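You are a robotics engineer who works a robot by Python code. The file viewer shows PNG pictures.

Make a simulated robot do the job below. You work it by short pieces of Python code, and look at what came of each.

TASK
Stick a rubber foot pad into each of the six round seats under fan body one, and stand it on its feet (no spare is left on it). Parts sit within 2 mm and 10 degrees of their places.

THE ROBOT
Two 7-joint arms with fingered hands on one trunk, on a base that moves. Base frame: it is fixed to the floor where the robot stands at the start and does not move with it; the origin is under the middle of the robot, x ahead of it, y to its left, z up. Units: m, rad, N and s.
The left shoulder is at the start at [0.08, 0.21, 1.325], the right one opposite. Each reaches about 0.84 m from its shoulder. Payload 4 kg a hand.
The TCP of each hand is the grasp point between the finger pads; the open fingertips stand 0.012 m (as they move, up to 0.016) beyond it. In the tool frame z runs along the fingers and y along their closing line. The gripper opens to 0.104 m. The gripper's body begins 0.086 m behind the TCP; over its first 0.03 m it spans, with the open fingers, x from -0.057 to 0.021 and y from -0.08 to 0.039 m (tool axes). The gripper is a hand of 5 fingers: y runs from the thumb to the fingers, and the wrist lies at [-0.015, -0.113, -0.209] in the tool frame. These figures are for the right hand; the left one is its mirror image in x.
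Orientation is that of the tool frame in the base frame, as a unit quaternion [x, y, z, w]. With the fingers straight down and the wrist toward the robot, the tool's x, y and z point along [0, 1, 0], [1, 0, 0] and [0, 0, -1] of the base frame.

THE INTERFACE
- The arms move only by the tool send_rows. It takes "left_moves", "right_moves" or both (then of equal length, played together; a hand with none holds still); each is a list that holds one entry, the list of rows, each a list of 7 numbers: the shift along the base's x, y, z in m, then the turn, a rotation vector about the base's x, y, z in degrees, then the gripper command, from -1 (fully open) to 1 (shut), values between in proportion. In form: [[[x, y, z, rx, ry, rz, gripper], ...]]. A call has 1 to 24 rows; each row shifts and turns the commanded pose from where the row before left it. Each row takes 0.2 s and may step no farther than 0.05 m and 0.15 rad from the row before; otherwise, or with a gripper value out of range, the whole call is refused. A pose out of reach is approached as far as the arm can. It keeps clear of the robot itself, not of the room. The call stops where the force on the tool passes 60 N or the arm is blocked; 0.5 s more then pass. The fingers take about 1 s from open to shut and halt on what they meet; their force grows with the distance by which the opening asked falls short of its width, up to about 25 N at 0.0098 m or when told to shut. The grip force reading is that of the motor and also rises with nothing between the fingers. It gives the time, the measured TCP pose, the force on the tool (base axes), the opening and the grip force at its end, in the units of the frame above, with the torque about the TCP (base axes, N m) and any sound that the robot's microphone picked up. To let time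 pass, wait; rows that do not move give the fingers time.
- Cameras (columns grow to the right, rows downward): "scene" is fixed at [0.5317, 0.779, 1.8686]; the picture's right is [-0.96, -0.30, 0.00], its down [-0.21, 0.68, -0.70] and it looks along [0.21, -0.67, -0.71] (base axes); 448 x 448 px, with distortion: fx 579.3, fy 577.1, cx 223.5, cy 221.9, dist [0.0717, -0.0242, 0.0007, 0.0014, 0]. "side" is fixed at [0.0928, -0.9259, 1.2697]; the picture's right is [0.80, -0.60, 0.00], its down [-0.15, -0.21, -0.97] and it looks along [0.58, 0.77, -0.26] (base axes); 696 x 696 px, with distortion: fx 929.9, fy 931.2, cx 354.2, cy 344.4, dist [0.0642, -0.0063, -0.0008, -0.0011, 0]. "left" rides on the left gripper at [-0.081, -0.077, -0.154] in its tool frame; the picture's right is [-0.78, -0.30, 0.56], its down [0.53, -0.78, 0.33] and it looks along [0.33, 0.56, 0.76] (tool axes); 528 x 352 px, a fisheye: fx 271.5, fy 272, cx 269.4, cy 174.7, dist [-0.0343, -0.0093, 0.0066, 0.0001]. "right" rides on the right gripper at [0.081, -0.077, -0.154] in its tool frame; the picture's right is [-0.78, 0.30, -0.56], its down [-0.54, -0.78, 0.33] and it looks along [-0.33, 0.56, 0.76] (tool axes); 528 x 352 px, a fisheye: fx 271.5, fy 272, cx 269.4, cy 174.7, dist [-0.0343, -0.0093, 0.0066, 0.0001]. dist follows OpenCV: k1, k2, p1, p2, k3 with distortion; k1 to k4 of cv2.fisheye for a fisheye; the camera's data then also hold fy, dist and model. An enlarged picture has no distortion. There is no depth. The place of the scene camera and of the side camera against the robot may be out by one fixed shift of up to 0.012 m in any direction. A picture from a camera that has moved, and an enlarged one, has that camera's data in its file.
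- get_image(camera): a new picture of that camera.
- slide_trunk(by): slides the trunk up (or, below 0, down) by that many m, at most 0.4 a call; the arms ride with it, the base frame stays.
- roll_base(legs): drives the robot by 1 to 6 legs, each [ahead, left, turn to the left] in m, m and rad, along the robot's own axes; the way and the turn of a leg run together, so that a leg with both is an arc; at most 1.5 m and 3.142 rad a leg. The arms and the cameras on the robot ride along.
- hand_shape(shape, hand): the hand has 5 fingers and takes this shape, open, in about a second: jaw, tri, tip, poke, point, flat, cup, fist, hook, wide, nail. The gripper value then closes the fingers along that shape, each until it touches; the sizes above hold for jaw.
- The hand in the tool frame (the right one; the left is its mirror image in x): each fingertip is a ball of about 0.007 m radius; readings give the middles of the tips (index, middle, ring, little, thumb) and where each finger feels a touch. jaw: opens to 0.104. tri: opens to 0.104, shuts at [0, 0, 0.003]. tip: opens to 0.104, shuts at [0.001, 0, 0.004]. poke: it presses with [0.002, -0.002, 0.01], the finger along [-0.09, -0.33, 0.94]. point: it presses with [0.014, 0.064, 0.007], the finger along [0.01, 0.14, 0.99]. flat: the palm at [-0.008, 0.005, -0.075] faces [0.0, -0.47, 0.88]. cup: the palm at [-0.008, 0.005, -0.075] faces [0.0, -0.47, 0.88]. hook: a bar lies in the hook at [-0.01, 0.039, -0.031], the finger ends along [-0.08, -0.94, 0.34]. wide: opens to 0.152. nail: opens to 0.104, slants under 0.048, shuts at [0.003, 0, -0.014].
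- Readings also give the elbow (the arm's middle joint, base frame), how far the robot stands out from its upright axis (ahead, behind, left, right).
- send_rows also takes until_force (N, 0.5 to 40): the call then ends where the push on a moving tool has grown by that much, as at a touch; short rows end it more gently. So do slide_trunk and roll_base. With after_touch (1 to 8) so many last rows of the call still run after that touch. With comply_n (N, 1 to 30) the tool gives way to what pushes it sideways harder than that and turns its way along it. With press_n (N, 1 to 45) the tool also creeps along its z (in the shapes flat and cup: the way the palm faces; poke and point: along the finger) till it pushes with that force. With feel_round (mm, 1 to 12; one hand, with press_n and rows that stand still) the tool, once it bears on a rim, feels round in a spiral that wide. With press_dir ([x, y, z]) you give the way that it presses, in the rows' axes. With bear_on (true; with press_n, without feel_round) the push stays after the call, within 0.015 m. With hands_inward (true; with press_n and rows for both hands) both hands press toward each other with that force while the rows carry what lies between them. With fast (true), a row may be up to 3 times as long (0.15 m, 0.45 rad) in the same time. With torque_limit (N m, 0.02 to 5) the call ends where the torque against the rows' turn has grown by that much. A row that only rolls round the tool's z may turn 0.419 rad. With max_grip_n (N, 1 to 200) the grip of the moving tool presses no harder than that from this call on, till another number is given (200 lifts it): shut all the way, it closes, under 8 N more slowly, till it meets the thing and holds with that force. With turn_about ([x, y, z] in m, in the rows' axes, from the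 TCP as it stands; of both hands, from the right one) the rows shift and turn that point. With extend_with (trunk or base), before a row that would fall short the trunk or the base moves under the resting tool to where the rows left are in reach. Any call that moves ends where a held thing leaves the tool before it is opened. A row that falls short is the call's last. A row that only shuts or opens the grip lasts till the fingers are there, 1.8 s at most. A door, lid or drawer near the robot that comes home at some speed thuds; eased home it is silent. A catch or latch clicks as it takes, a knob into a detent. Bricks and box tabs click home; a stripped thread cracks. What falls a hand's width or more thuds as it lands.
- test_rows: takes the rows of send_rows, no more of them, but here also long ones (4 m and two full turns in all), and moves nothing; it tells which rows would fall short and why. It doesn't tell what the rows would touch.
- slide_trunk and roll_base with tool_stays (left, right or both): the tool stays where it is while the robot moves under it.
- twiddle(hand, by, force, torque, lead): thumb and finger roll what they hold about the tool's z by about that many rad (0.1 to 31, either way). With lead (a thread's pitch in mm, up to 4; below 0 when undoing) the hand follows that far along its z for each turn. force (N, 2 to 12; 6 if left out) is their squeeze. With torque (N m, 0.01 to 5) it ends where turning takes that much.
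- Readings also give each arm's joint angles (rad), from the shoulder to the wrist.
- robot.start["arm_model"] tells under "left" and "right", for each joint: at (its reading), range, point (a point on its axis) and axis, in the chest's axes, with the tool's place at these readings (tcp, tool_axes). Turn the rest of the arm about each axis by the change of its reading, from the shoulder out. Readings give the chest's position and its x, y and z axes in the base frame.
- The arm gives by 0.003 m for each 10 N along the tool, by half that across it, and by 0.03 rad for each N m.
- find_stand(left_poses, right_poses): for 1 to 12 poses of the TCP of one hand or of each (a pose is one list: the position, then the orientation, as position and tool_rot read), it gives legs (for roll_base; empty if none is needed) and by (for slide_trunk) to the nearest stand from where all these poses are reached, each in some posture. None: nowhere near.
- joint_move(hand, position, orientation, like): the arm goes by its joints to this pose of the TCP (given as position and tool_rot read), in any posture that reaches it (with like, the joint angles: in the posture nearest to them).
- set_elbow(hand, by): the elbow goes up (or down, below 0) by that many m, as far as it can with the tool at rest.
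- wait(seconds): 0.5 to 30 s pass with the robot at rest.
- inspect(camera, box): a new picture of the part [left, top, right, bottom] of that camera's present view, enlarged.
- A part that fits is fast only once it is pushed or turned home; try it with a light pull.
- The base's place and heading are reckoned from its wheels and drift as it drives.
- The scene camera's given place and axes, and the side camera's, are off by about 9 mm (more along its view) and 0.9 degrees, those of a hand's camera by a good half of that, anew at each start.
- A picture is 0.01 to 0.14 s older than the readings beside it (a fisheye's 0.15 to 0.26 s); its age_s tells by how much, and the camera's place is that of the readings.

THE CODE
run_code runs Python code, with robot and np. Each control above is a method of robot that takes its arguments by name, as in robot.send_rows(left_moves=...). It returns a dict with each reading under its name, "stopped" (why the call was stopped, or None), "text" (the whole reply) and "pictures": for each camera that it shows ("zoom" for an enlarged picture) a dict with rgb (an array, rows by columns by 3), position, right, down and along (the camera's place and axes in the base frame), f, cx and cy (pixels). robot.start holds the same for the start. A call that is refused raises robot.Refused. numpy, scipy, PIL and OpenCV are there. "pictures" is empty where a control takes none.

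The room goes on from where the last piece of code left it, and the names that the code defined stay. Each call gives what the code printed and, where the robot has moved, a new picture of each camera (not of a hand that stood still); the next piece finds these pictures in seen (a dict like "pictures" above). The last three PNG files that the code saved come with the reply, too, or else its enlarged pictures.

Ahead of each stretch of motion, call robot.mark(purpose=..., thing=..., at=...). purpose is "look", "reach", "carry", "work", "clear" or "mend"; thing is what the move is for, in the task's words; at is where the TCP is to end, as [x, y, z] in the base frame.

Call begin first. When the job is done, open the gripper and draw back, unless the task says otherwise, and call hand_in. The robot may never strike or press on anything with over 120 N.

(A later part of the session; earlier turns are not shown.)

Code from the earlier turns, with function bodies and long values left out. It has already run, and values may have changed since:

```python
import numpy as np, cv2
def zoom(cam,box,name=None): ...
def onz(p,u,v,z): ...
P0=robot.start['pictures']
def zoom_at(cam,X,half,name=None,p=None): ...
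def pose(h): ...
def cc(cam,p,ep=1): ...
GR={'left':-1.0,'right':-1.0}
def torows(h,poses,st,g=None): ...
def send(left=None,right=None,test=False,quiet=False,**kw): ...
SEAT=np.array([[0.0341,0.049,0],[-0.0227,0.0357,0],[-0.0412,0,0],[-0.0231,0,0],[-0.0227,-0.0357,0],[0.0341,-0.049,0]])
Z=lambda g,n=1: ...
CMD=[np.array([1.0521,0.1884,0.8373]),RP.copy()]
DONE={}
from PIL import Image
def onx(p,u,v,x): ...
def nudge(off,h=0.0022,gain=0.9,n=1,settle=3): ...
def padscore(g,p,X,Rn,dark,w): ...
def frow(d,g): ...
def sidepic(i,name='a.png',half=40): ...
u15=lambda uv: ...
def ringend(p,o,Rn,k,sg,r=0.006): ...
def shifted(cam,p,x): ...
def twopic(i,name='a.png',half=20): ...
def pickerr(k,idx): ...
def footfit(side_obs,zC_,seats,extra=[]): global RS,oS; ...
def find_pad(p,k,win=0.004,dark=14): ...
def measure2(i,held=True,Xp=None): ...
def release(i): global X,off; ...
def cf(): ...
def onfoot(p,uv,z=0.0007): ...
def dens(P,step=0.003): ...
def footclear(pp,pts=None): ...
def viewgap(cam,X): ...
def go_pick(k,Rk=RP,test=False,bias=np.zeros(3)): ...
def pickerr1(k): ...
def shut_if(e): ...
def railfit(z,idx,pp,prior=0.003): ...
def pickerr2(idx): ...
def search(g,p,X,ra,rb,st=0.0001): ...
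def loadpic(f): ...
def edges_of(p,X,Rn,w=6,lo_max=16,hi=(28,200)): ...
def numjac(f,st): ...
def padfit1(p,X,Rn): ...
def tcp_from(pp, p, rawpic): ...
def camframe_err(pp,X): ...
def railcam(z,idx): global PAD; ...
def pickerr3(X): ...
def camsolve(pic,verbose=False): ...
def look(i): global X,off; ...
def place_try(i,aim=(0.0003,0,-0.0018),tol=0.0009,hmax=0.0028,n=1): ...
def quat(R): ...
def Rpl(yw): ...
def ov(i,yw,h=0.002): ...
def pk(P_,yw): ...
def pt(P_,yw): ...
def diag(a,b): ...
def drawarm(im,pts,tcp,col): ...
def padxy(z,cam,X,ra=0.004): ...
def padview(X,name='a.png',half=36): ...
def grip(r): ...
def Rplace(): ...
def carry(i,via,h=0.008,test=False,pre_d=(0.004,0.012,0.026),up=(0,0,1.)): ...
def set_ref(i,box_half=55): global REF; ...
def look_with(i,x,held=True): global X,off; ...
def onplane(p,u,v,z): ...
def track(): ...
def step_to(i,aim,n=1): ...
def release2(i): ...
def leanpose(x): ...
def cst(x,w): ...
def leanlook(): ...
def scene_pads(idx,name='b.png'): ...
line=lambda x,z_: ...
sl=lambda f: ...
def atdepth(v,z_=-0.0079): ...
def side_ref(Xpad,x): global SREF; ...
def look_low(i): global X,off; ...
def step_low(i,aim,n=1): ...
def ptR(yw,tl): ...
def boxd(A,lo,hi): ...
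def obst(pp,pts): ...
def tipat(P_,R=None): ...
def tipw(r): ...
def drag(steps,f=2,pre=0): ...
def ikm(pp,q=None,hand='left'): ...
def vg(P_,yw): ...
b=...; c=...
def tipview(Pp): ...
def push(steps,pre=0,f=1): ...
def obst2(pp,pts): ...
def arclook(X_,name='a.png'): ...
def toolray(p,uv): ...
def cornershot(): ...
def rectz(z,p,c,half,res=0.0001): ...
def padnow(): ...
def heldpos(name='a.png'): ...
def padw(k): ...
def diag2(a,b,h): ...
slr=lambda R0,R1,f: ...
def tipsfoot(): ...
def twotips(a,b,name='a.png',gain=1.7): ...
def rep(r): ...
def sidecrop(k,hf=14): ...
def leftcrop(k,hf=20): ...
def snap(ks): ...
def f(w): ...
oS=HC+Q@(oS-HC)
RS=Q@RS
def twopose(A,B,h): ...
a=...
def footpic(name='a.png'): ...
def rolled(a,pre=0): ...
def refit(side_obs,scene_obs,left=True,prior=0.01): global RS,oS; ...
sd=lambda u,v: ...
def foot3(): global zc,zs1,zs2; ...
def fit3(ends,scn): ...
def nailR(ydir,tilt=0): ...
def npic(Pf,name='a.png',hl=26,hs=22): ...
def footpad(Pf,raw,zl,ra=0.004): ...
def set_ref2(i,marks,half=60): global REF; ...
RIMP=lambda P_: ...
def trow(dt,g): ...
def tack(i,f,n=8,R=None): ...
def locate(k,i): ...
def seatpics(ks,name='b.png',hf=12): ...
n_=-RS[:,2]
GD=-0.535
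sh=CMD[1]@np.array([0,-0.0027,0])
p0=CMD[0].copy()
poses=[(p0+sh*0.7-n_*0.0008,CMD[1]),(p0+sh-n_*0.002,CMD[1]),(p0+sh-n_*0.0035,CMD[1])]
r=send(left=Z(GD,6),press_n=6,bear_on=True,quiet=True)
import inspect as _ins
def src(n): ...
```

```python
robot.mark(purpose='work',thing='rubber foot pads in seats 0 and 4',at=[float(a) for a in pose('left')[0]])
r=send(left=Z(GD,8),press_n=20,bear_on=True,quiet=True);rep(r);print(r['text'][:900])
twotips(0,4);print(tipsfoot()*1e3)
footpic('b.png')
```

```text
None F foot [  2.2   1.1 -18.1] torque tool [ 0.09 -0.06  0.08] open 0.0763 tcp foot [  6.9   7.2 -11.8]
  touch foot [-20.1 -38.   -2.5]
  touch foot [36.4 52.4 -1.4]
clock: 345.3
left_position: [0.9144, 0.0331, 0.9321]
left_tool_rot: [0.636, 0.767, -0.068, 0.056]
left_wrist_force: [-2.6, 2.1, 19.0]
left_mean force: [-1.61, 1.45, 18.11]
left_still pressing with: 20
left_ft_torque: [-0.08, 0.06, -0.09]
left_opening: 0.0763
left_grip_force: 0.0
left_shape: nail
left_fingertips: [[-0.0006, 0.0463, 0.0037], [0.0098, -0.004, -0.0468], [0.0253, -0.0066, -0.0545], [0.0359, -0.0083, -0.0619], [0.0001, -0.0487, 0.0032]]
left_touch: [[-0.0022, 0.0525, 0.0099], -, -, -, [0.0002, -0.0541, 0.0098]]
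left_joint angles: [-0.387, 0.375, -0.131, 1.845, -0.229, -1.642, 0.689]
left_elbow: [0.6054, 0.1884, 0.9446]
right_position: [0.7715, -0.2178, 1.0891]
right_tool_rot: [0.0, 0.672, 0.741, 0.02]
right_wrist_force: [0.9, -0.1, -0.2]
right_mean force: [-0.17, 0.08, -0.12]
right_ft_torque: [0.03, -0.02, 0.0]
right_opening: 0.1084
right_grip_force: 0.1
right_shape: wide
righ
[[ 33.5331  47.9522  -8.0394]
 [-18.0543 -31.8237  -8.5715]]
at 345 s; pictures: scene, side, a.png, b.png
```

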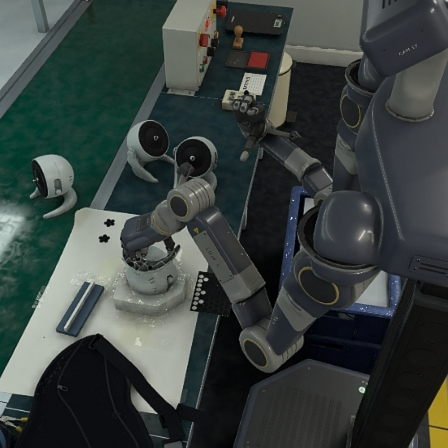

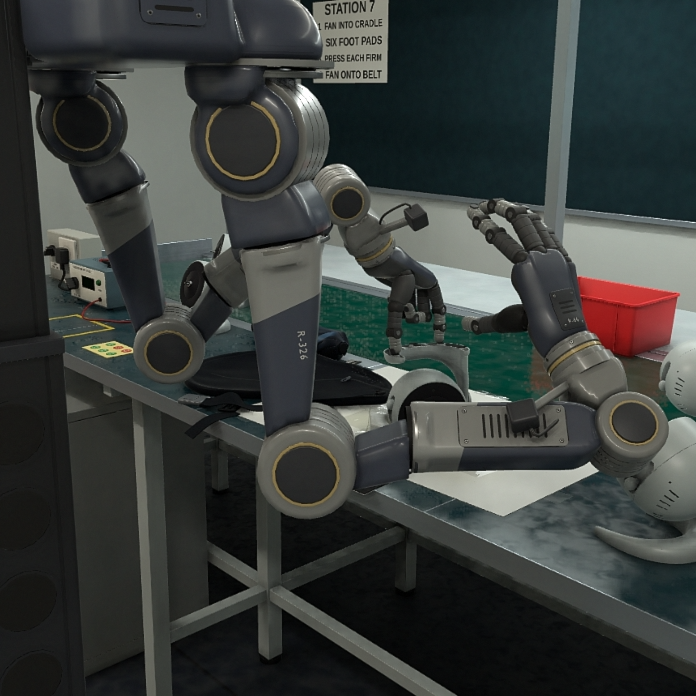

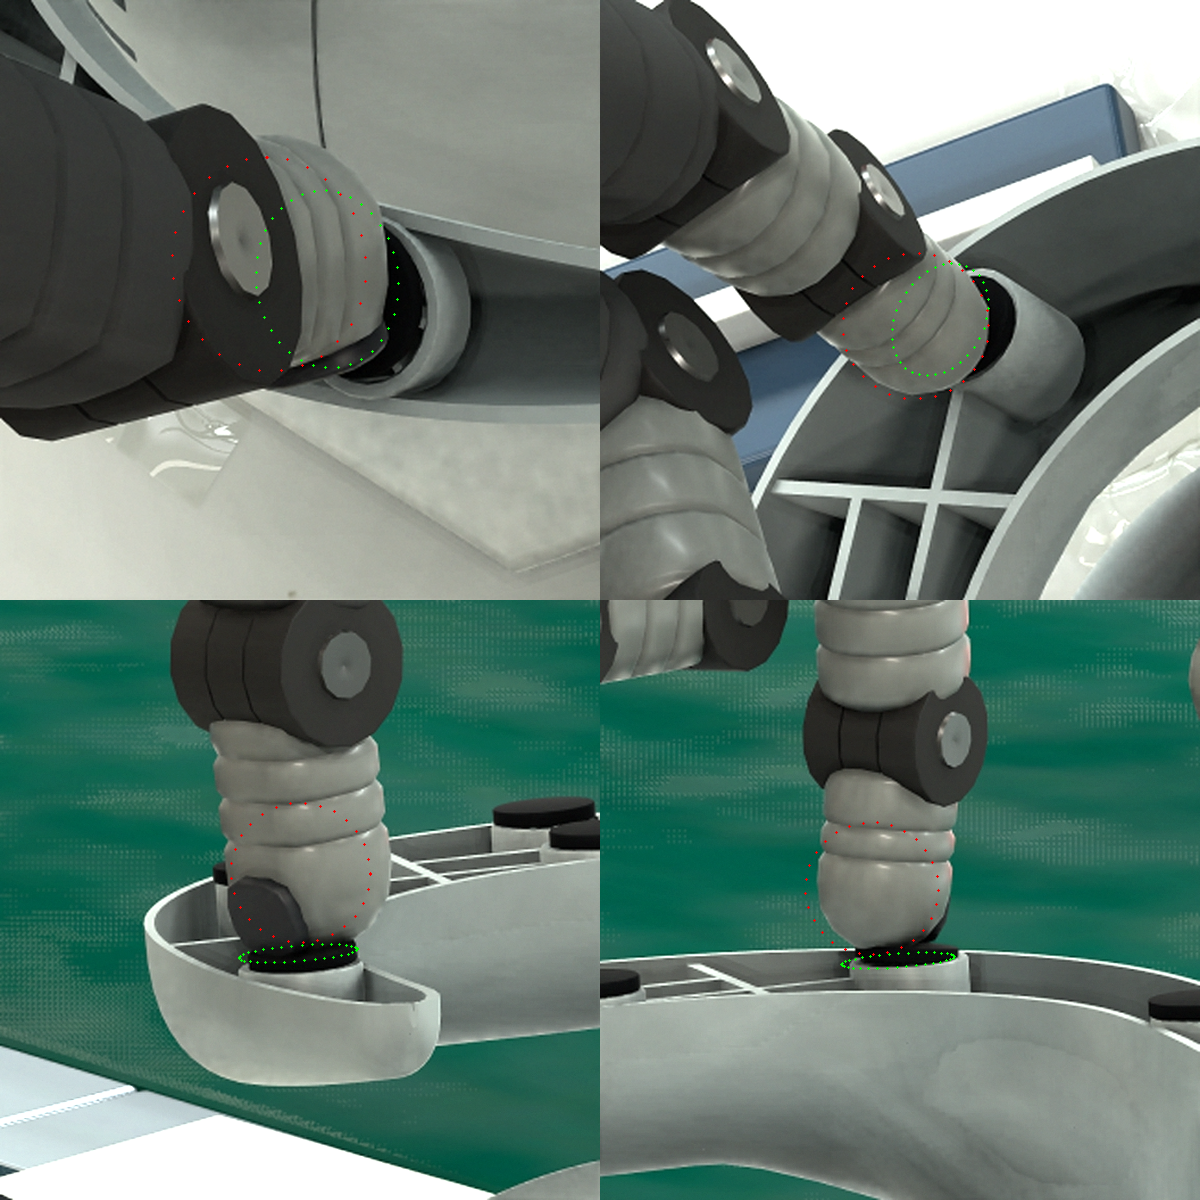

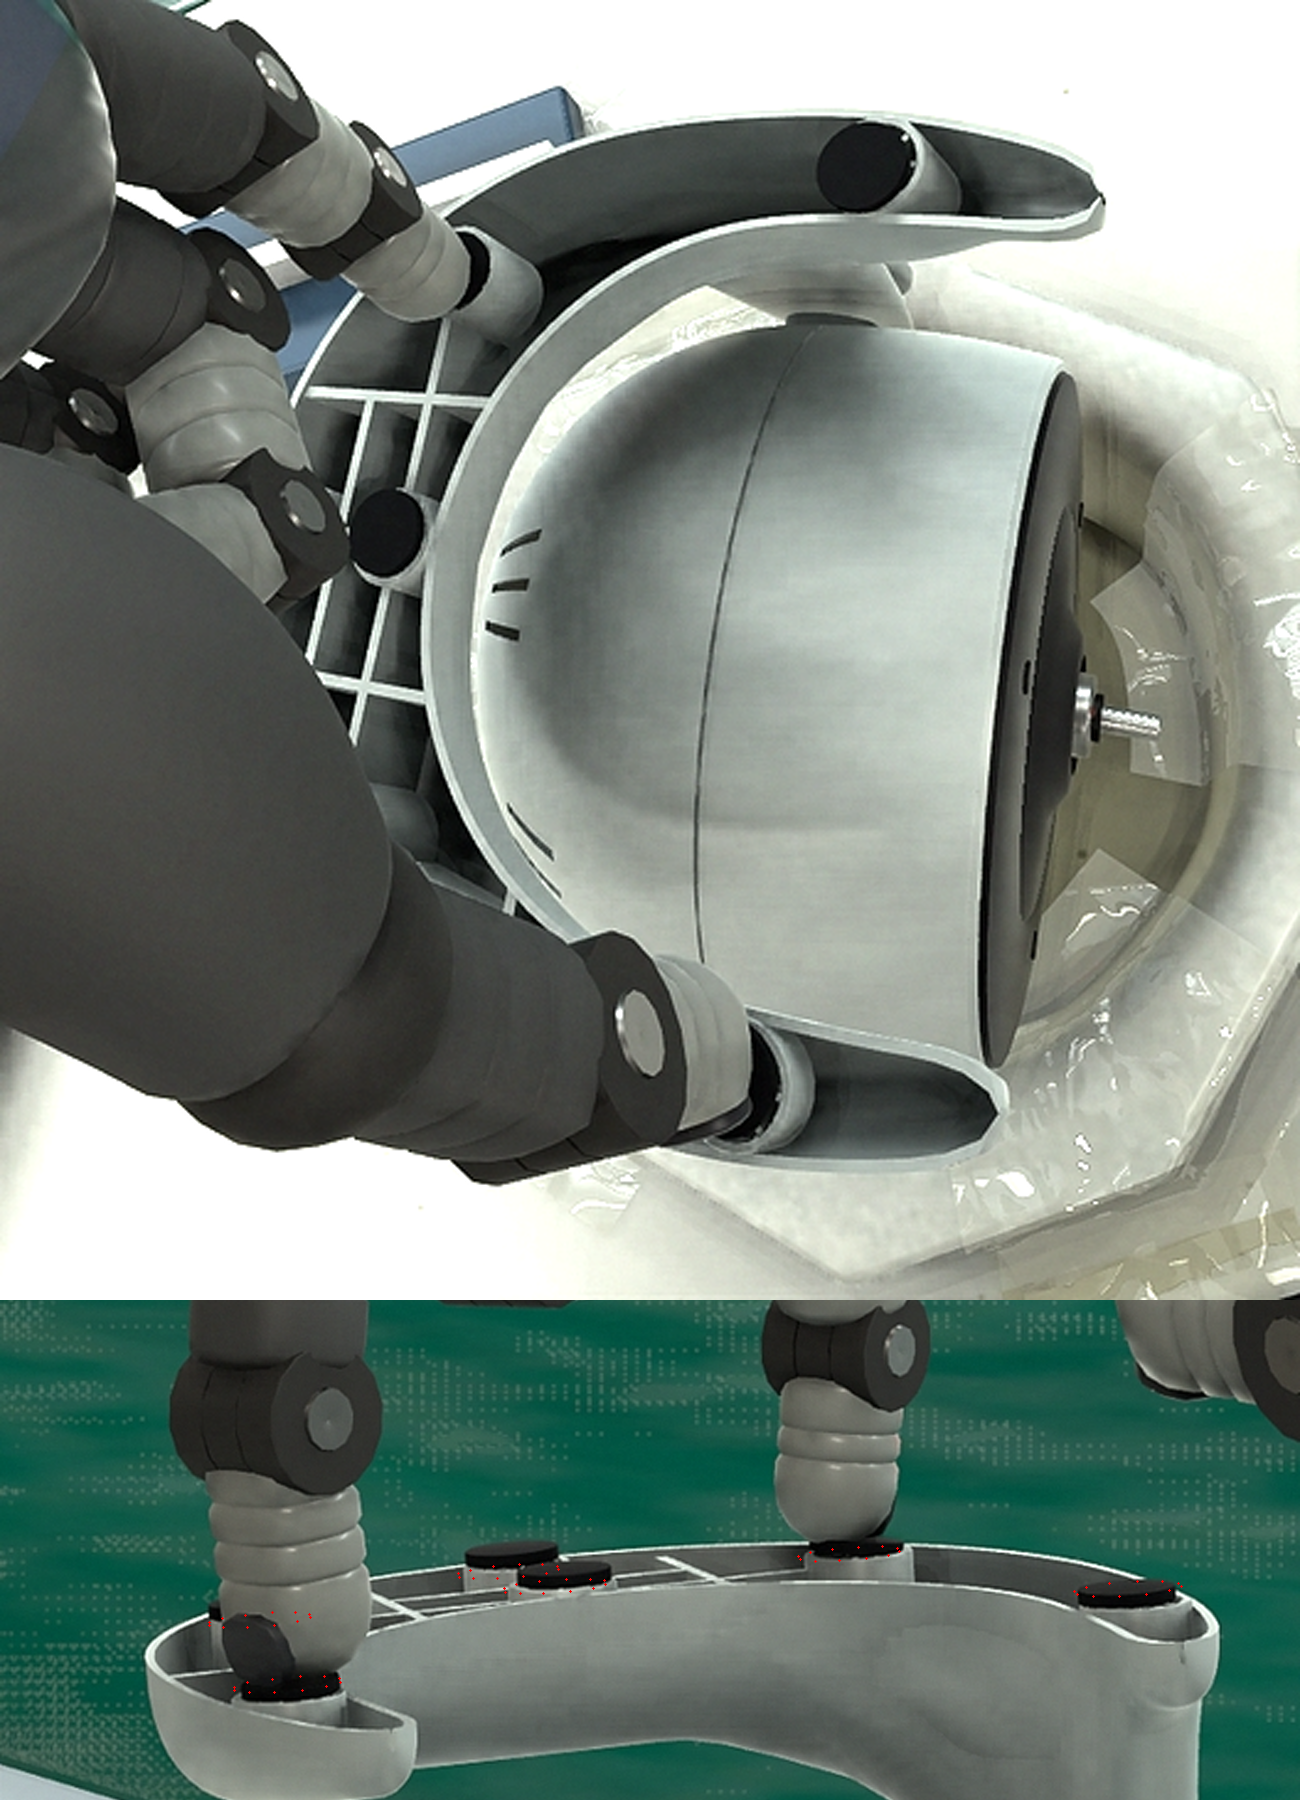

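```python
r=send(left=Z(GD,11),press_n=36,bear_on=True,quiet=True);rep(r);print(r.get('sound'),r['left_wrist_force'])
print([l for l in r['text'].split('\n') if 'sound' in l.lower() or 'heard' in l.lower()])
twotips(0,4);print(tipsfoot()*1e3)
footpic('b.png')
```

```text
None F foot [  5.6   4.  -34.2] torque tool [-0.1  -0.08  0.11] open 0.0791 tcp foot [  9.9   7.3 -11. ]
  touch foot [-17.3 -36.6  -2.6]
  touch foot [39.  51.7  0.3]
None [-7.2, 1.2, 35.9]
[]
[[ 37.2327  48.1059  -7.8878]
 [-16.2054 -31.5635  -8.3776]]
at 348 s; pictures: scene, left, side, a.png, b.png
```

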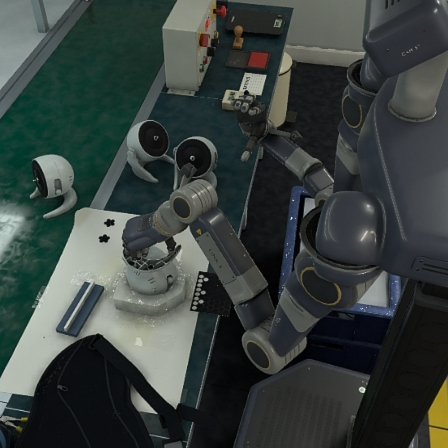

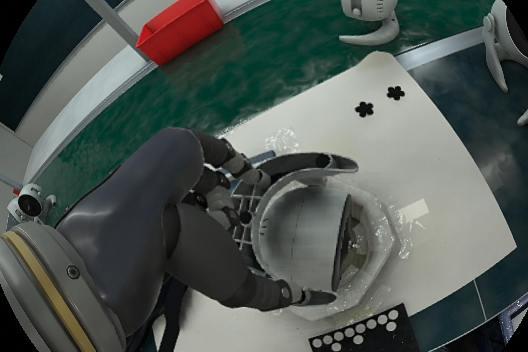

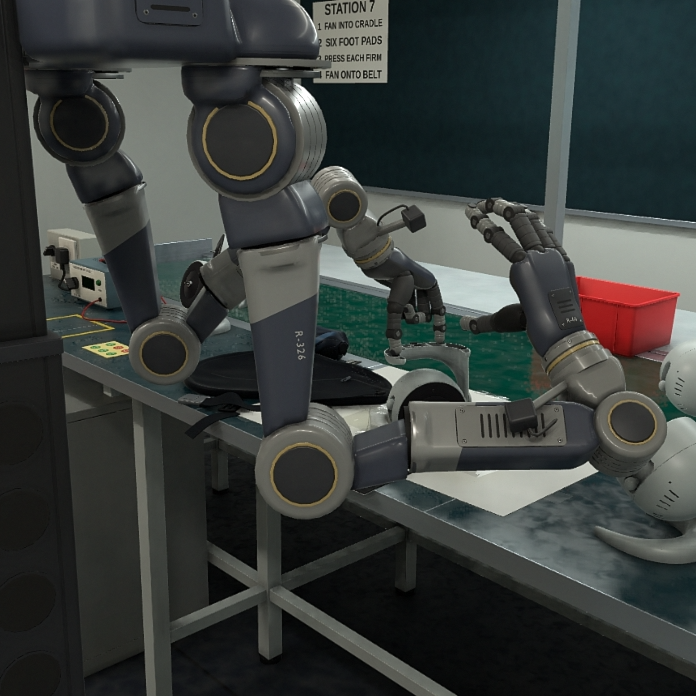

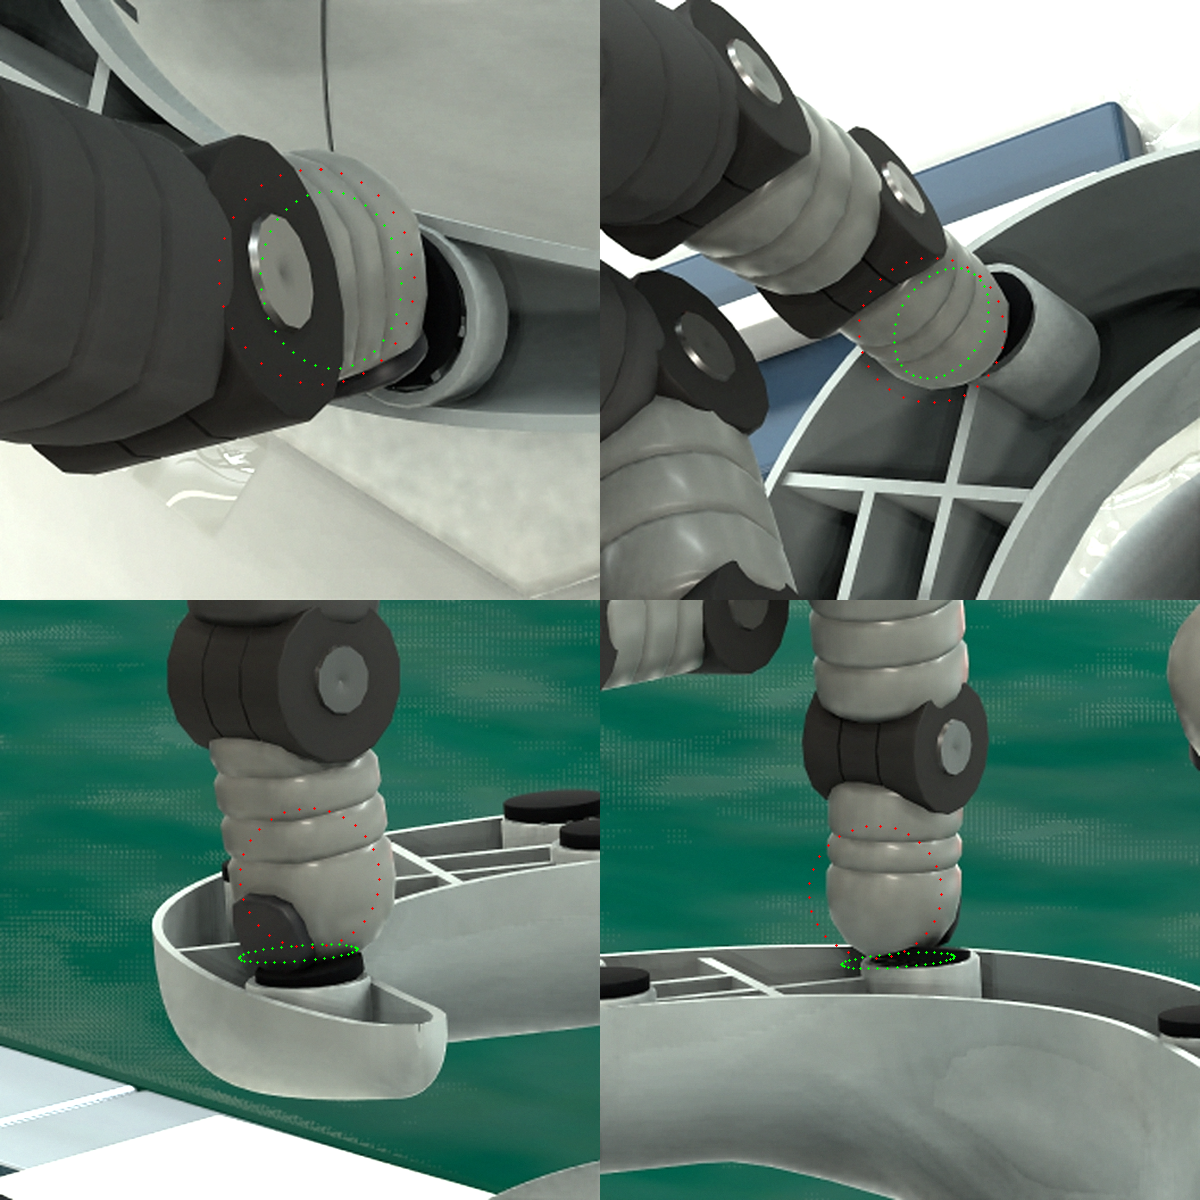

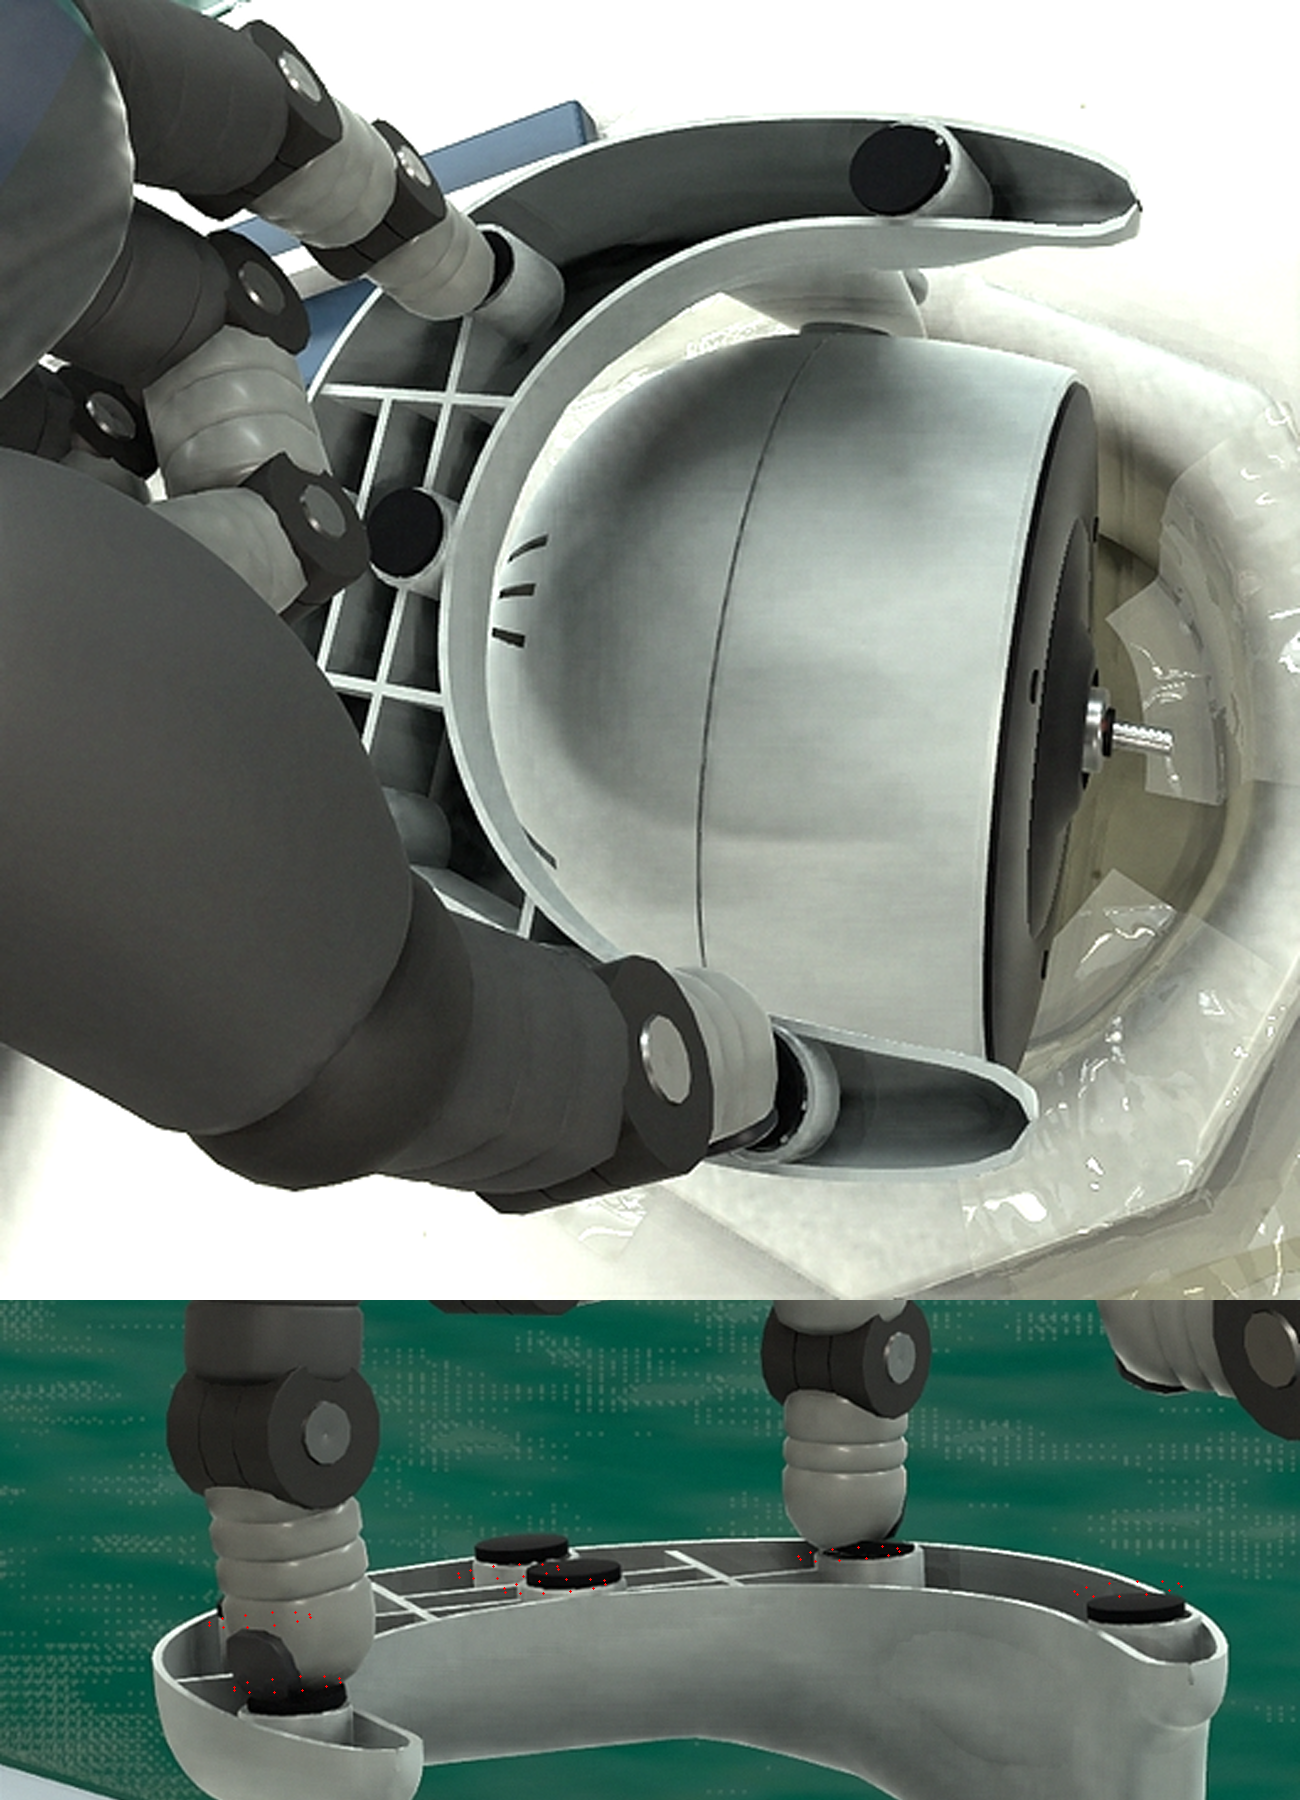

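```python
ps_=cc('side',P0['side'])
def sidepads(ks,name,hf=9,off=(0,0,0)):
    ims=[cv2.resize(np.clip(zoom_at('side',oS+RS@SEAT[k]+off,hf,None,ps_)['rgb']*2.0,0,255).astype(np.uint8),(500,500),interpolation=cv2.INTER_CUBIC) for k in ks]
    im=np.hstack(ims)
    if name: Image.fromarray(im).save(name)
    return im
i1=sidepads([0,4,5],None,11)
r=send(left=Z(GD,8),press_n=2,quiet=True);rep(r)
i2=sidepads([0,4,5],None,11)
Image.fromarray(np.vstack([i1,i2])).save('a.png')
```

```text
None F foot [ 1.7  0.8 -7.2] torque tool [-0.13  0.    0.01] open 0.0791 tcp foot [  5.6   8.9 -11.4]
  touch foot [-21.  -36.5  -0.4]
at 350 s; pictures: scene, right, left, side, a.png
```

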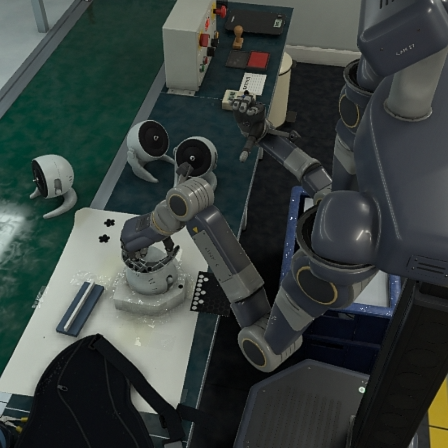

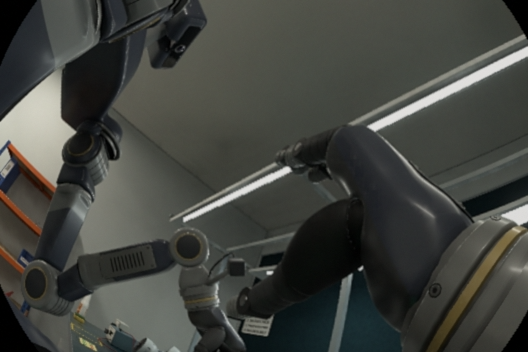

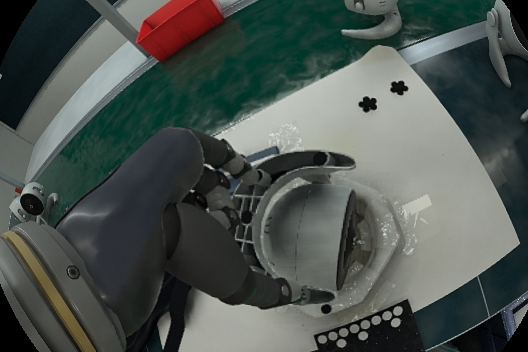

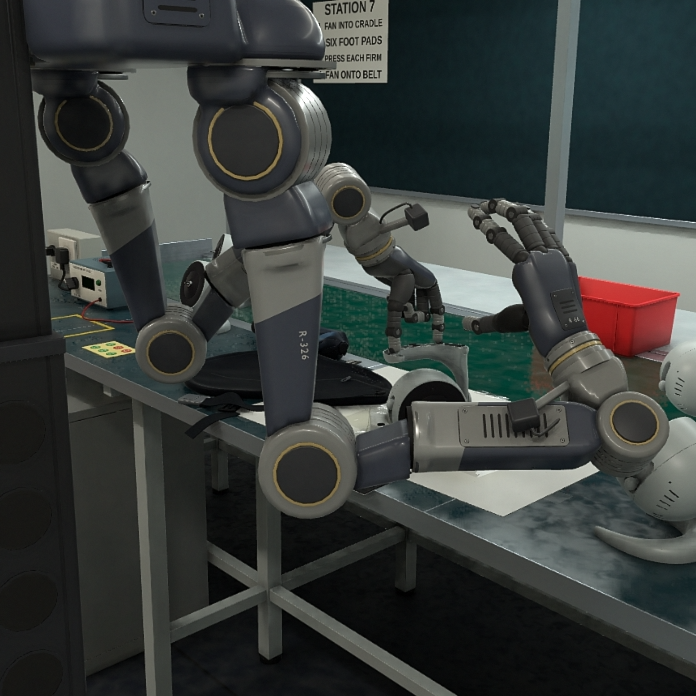

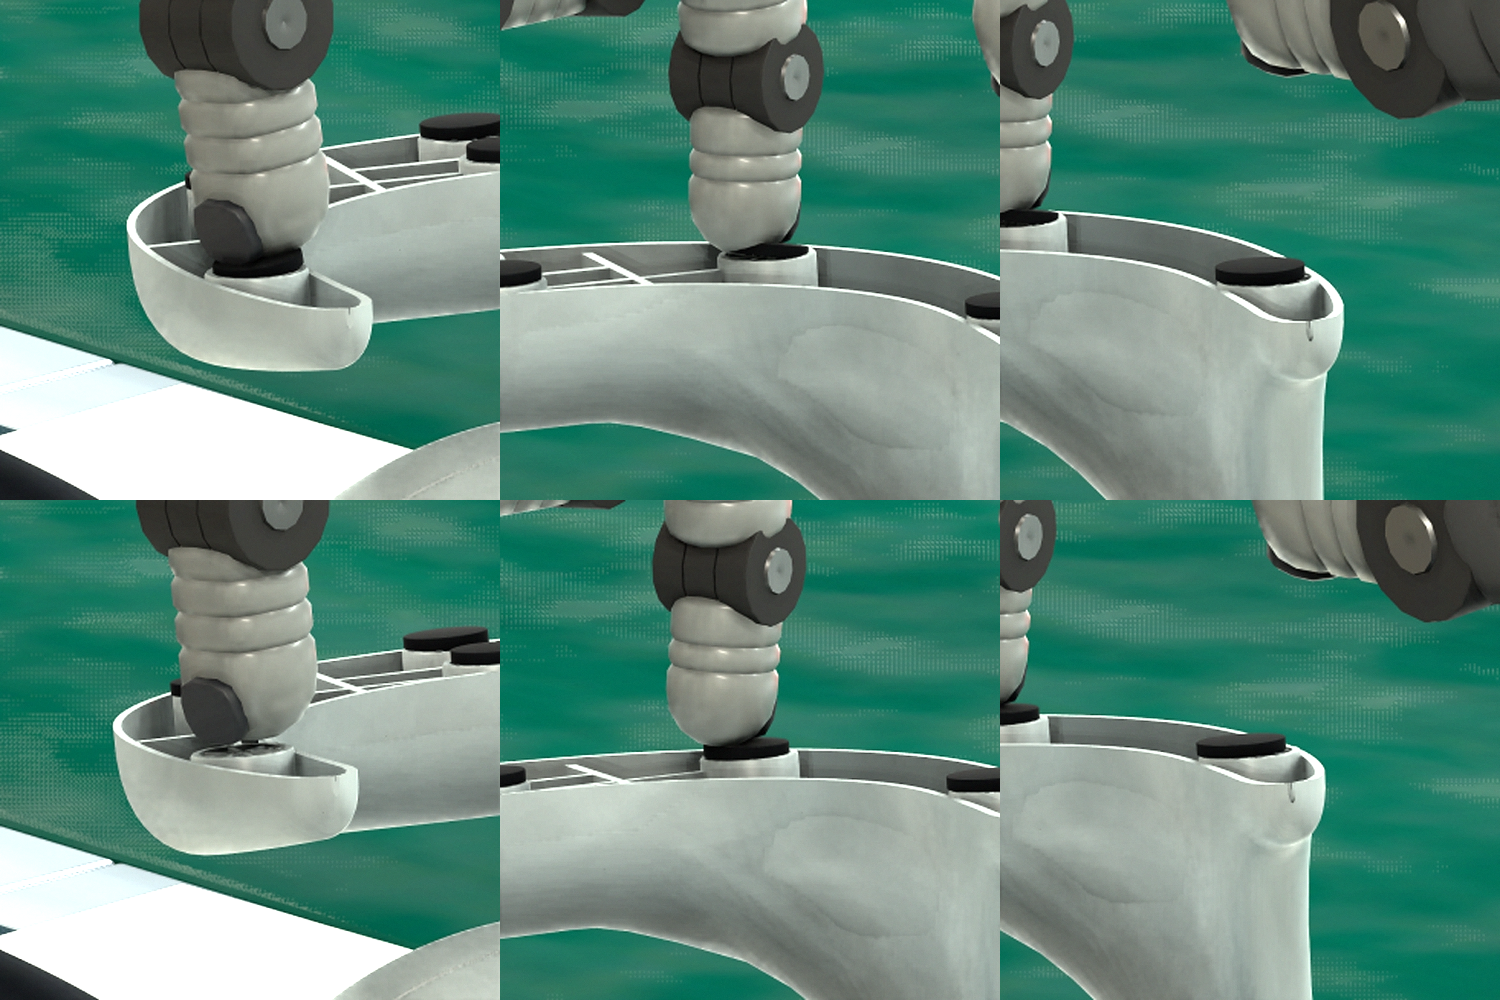

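```python
zl=zoom('left',[296,279,356,339]);Image.fromarray(cv2.resize(np.clip(zl['rgb']*1.6,0,255).astype(np.uint8),(900,900),interpolation=cv2.INTER_CUBIC)).save('a.png')
zs=zoom('scene',[130,235,230,335]);Image.fromarray(cv2.resize(np.clip(zs['rgb']*1.4,0,255).astype(np.uint8),(1000,1000),interpolation=cv2.INTER_CUBIC)).save('b.png')
zd=zoom('side',[330,340,450,460]);Image.fromarray(cv2.resize(np.clip(zd['rgb']*1.3,0,255).astype(np.uint8),(1000,1000),interpolation=cv2.INTER_CUBIC)).save('c.png')
print(zl['rgb'].shape,zs['rgb'].shape,zd['rgb'].shape)
print(r['text'])
```

```text
(528, 528, 3) (448, 448, 3) (696, 696, 3)
clock: 350.2
left_position: [0.9134, 0.0348, 0.9315]
left_tool_rot: [0.634, 0.769, -0.067, 0.05]
left_wrist_force: [1.2, 1.3, 1.3]
left_mean force: [-1.26, -0.02, 7.28]
left_ft_torque: [0.03, -0.13, 0.01]
left_opening: 0.0791
left_grip_force: 0.1
left_shape: nail
left_fingertips: [[0.0007, 0.0467, 0.0039], [0.0098, -0.004, -0.0468], [0.0253, -0.0066, -0.0545], [0.0359, -0.0083, -0.0619], [0.0, -0.0481, 0.0027]]
left_touch: [[-0.003, 0.0524, 0.0113], -, -, -, -]
left_joint angles: [-0.387, 0.379, -0.133, 1.85, -0.234, -1.662, 0.686]
left_elbow: [0.6094, 0.1846, 0.9401]
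right_position: [0.7718, -0.2181, 1.0898]
right_tool_rot: [0.0, 0.673, 0.739, 0.018]
right_wrist_force: [-0.7, 0.1, -0.1]
right_mean force: [0.06, 0.1, 0.08]
right_ft_torque: [-0.03, 0.04, 0.01]
right_opening: 0.1084
right_grip_force: 0.0
right_shape: wide
right_fingertips: [[0.0066, 0.0595, 0.002], [-0.011, 0.0625, 0.0021], [-0.0263, 0.0632, -0.0018], [-0.0436, 0.0603, -0.021], [0.0, -0.0623, 0.0005]]
right_joint angles: [0.848, 0.204, -0.215, 1.395, 2.471, -2.011, -1.124]
right_elbow: [0.5408, -0.2372, 0.9287]
left joints allow a turn about the tool's z of: [4.014, -2.793]
trunk travel left (down, up): [-0.603, 0.237]
robot x, y, heading: [0.4413, 0.0058, -0.005]
stands out: [0.533, 0.27, 0.293, 0.48]
chest position: [0.4437, 0.0061, 1.2278]
chest axes: [[1.0, -0.0046, -0.0017], [0.0046, 1.0, 0.0006], [0.0017, -0.0006, 1.0]]
heard: thud
at 350 s; pictures: a.png, b.png, c.png
```

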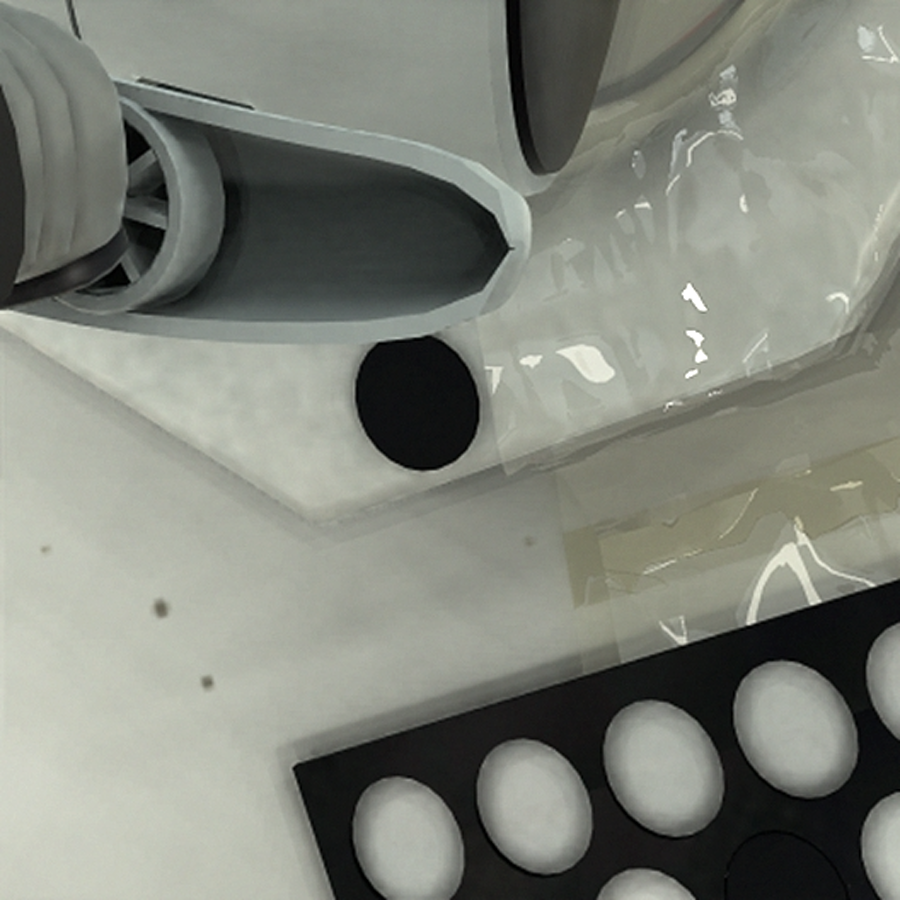

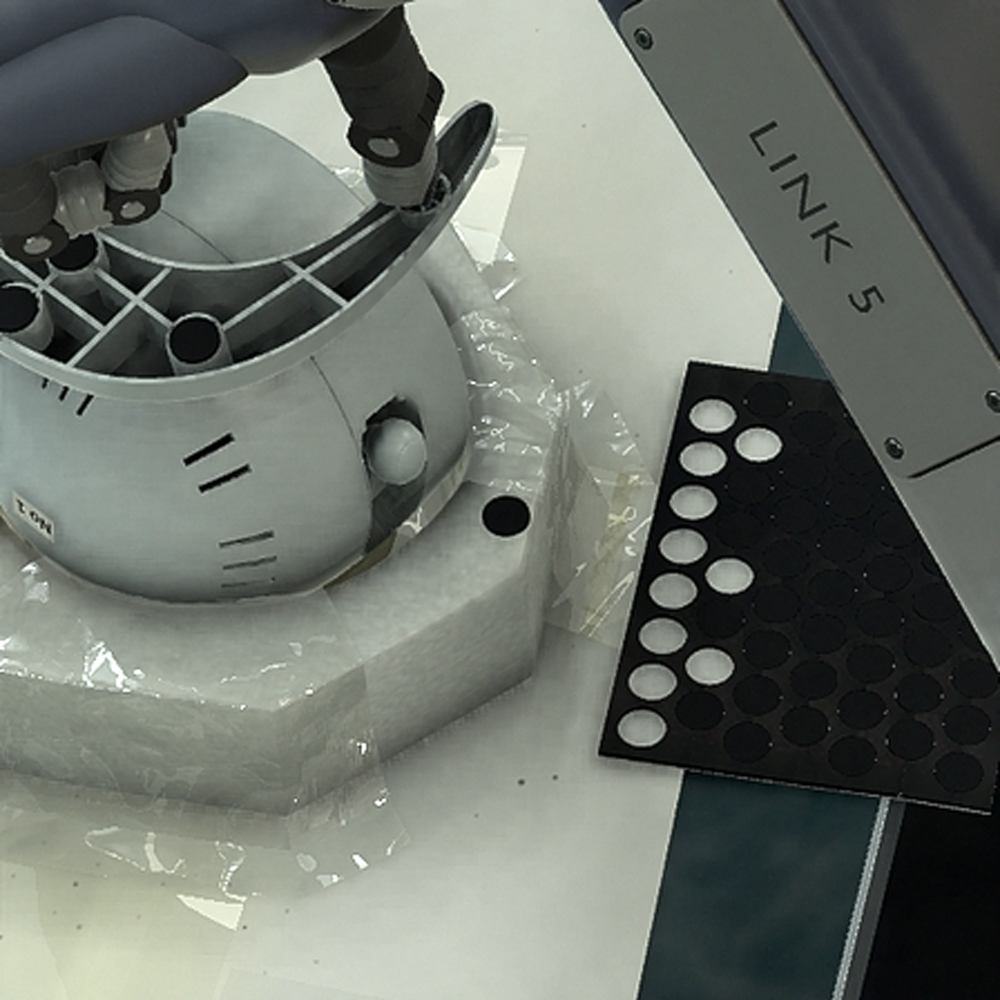

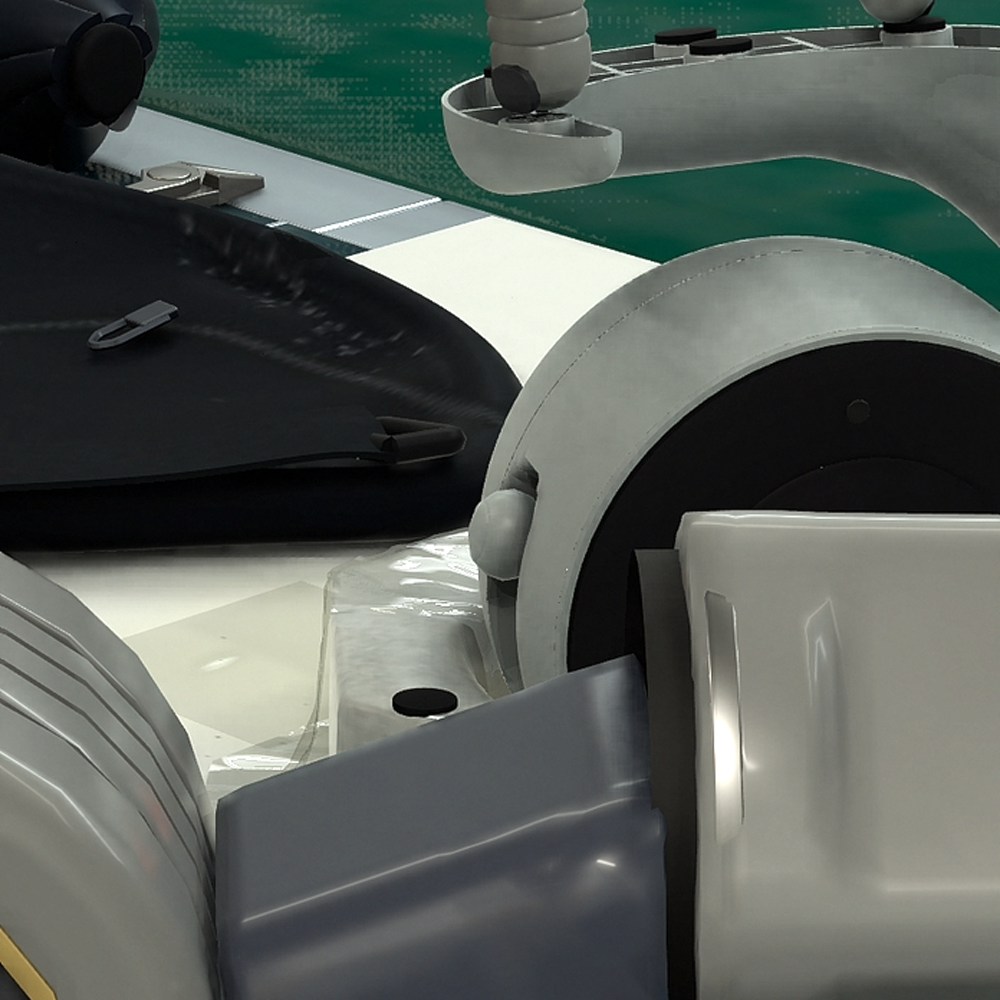

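```python
print(DONE)
import os,glob,time
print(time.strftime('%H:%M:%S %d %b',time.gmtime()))
print(sorted(glob.glob('*.png')+glob.glob('*.npy')+glob.glob('*.pkl')))
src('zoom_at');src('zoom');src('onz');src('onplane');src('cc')
pl=cc('left',zl);pS=cc('scene',zs);pD=cc('side',zd)
a=onz(pl,(np.array([417,402])+.5)*528/900-.5,0.824);b=onz(pS,(np.array([506,516])+.5)*448/1000-.5,0.824);c=onz(pD,(np.array([425,699])+.5)*696/1000-.5,0.824)
print(a,b,c)
```

```text
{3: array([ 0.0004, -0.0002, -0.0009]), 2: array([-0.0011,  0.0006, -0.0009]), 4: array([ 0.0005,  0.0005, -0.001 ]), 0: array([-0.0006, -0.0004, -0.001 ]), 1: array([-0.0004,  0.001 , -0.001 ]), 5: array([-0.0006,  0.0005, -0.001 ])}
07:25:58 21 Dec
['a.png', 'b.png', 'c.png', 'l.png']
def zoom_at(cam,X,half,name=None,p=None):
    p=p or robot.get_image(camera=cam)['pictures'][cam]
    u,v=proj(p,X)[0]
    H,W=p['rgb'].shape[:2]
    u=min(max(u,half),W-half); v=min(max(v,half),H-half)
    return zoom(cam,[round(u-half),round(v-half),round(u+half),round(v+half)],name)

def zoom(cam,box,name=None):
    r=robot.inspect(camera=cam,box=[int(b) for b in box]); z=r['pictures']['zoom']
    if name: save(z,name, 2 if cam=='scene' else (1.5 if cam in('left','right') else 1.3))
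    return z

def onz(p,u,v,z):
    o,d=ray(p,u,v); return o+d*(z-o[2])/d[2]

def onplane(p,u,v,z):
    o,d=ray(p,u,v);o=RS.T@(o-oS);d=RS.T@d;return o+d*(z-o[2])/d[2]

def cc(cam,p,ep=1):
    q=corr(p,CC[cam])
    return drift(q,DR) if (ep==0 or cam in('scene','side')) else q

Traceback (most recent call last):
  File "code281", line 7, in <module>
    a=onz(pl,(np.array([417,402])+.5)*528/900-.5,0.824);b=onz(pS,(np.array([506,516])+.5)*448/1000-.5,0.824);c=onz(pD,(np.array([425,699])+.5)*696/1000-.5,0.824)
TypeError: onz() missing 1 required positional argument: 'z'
at 350 s; pictures: none, as the robot has not moved
```

```python
a=onz(pl,*((np.array([417,402])+.5)*528/900-.5),0.824);b=onz(pS,*((np.array([506,516])+.5)*448/1000-.5),0.824);c=onz(pD,*((np.array([425,699])+.5)*696/1000-.5),0.824)
print(a,b,c)
PF=(a+b)/2
rawL=cc('left',robot.get_image(camera='left')['pictures']['left']);pSc=cc('scene',P0['scene'])
def avgz(cam,X,hf,p0_,n=8):
    return np.mean([zoom_at(cam,X,hf,None,p0_)['rgb'].astype(np.float32) for _ in range(n)],0)
rows=[]
for cam,p0_,hf in(('left',rawL,9),('side',ps_,7),('scene',pSc,5)):
    ims=[]
    for X in [PF]+[oS+RS@SEAT[k] for k in (5,3,1)]:
        z=avgz(cam,X,hf,p0_,4);ims.append(cv2.resize(np.clip(z*6,0,255).astype(np.uint8),(400,400),interpolation=cv2.INTER_AREA))
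    rows.append(np.hstack(ims))
Image.fromarray(np.vstack(rows)).save('a.png')
```

```text
[0.8473 0.0281 0.824 ] [0.8481 0.0306 0.824 ] [0.8459 0.0262 0.824 ]
at 350 s; pictures: a.png
```

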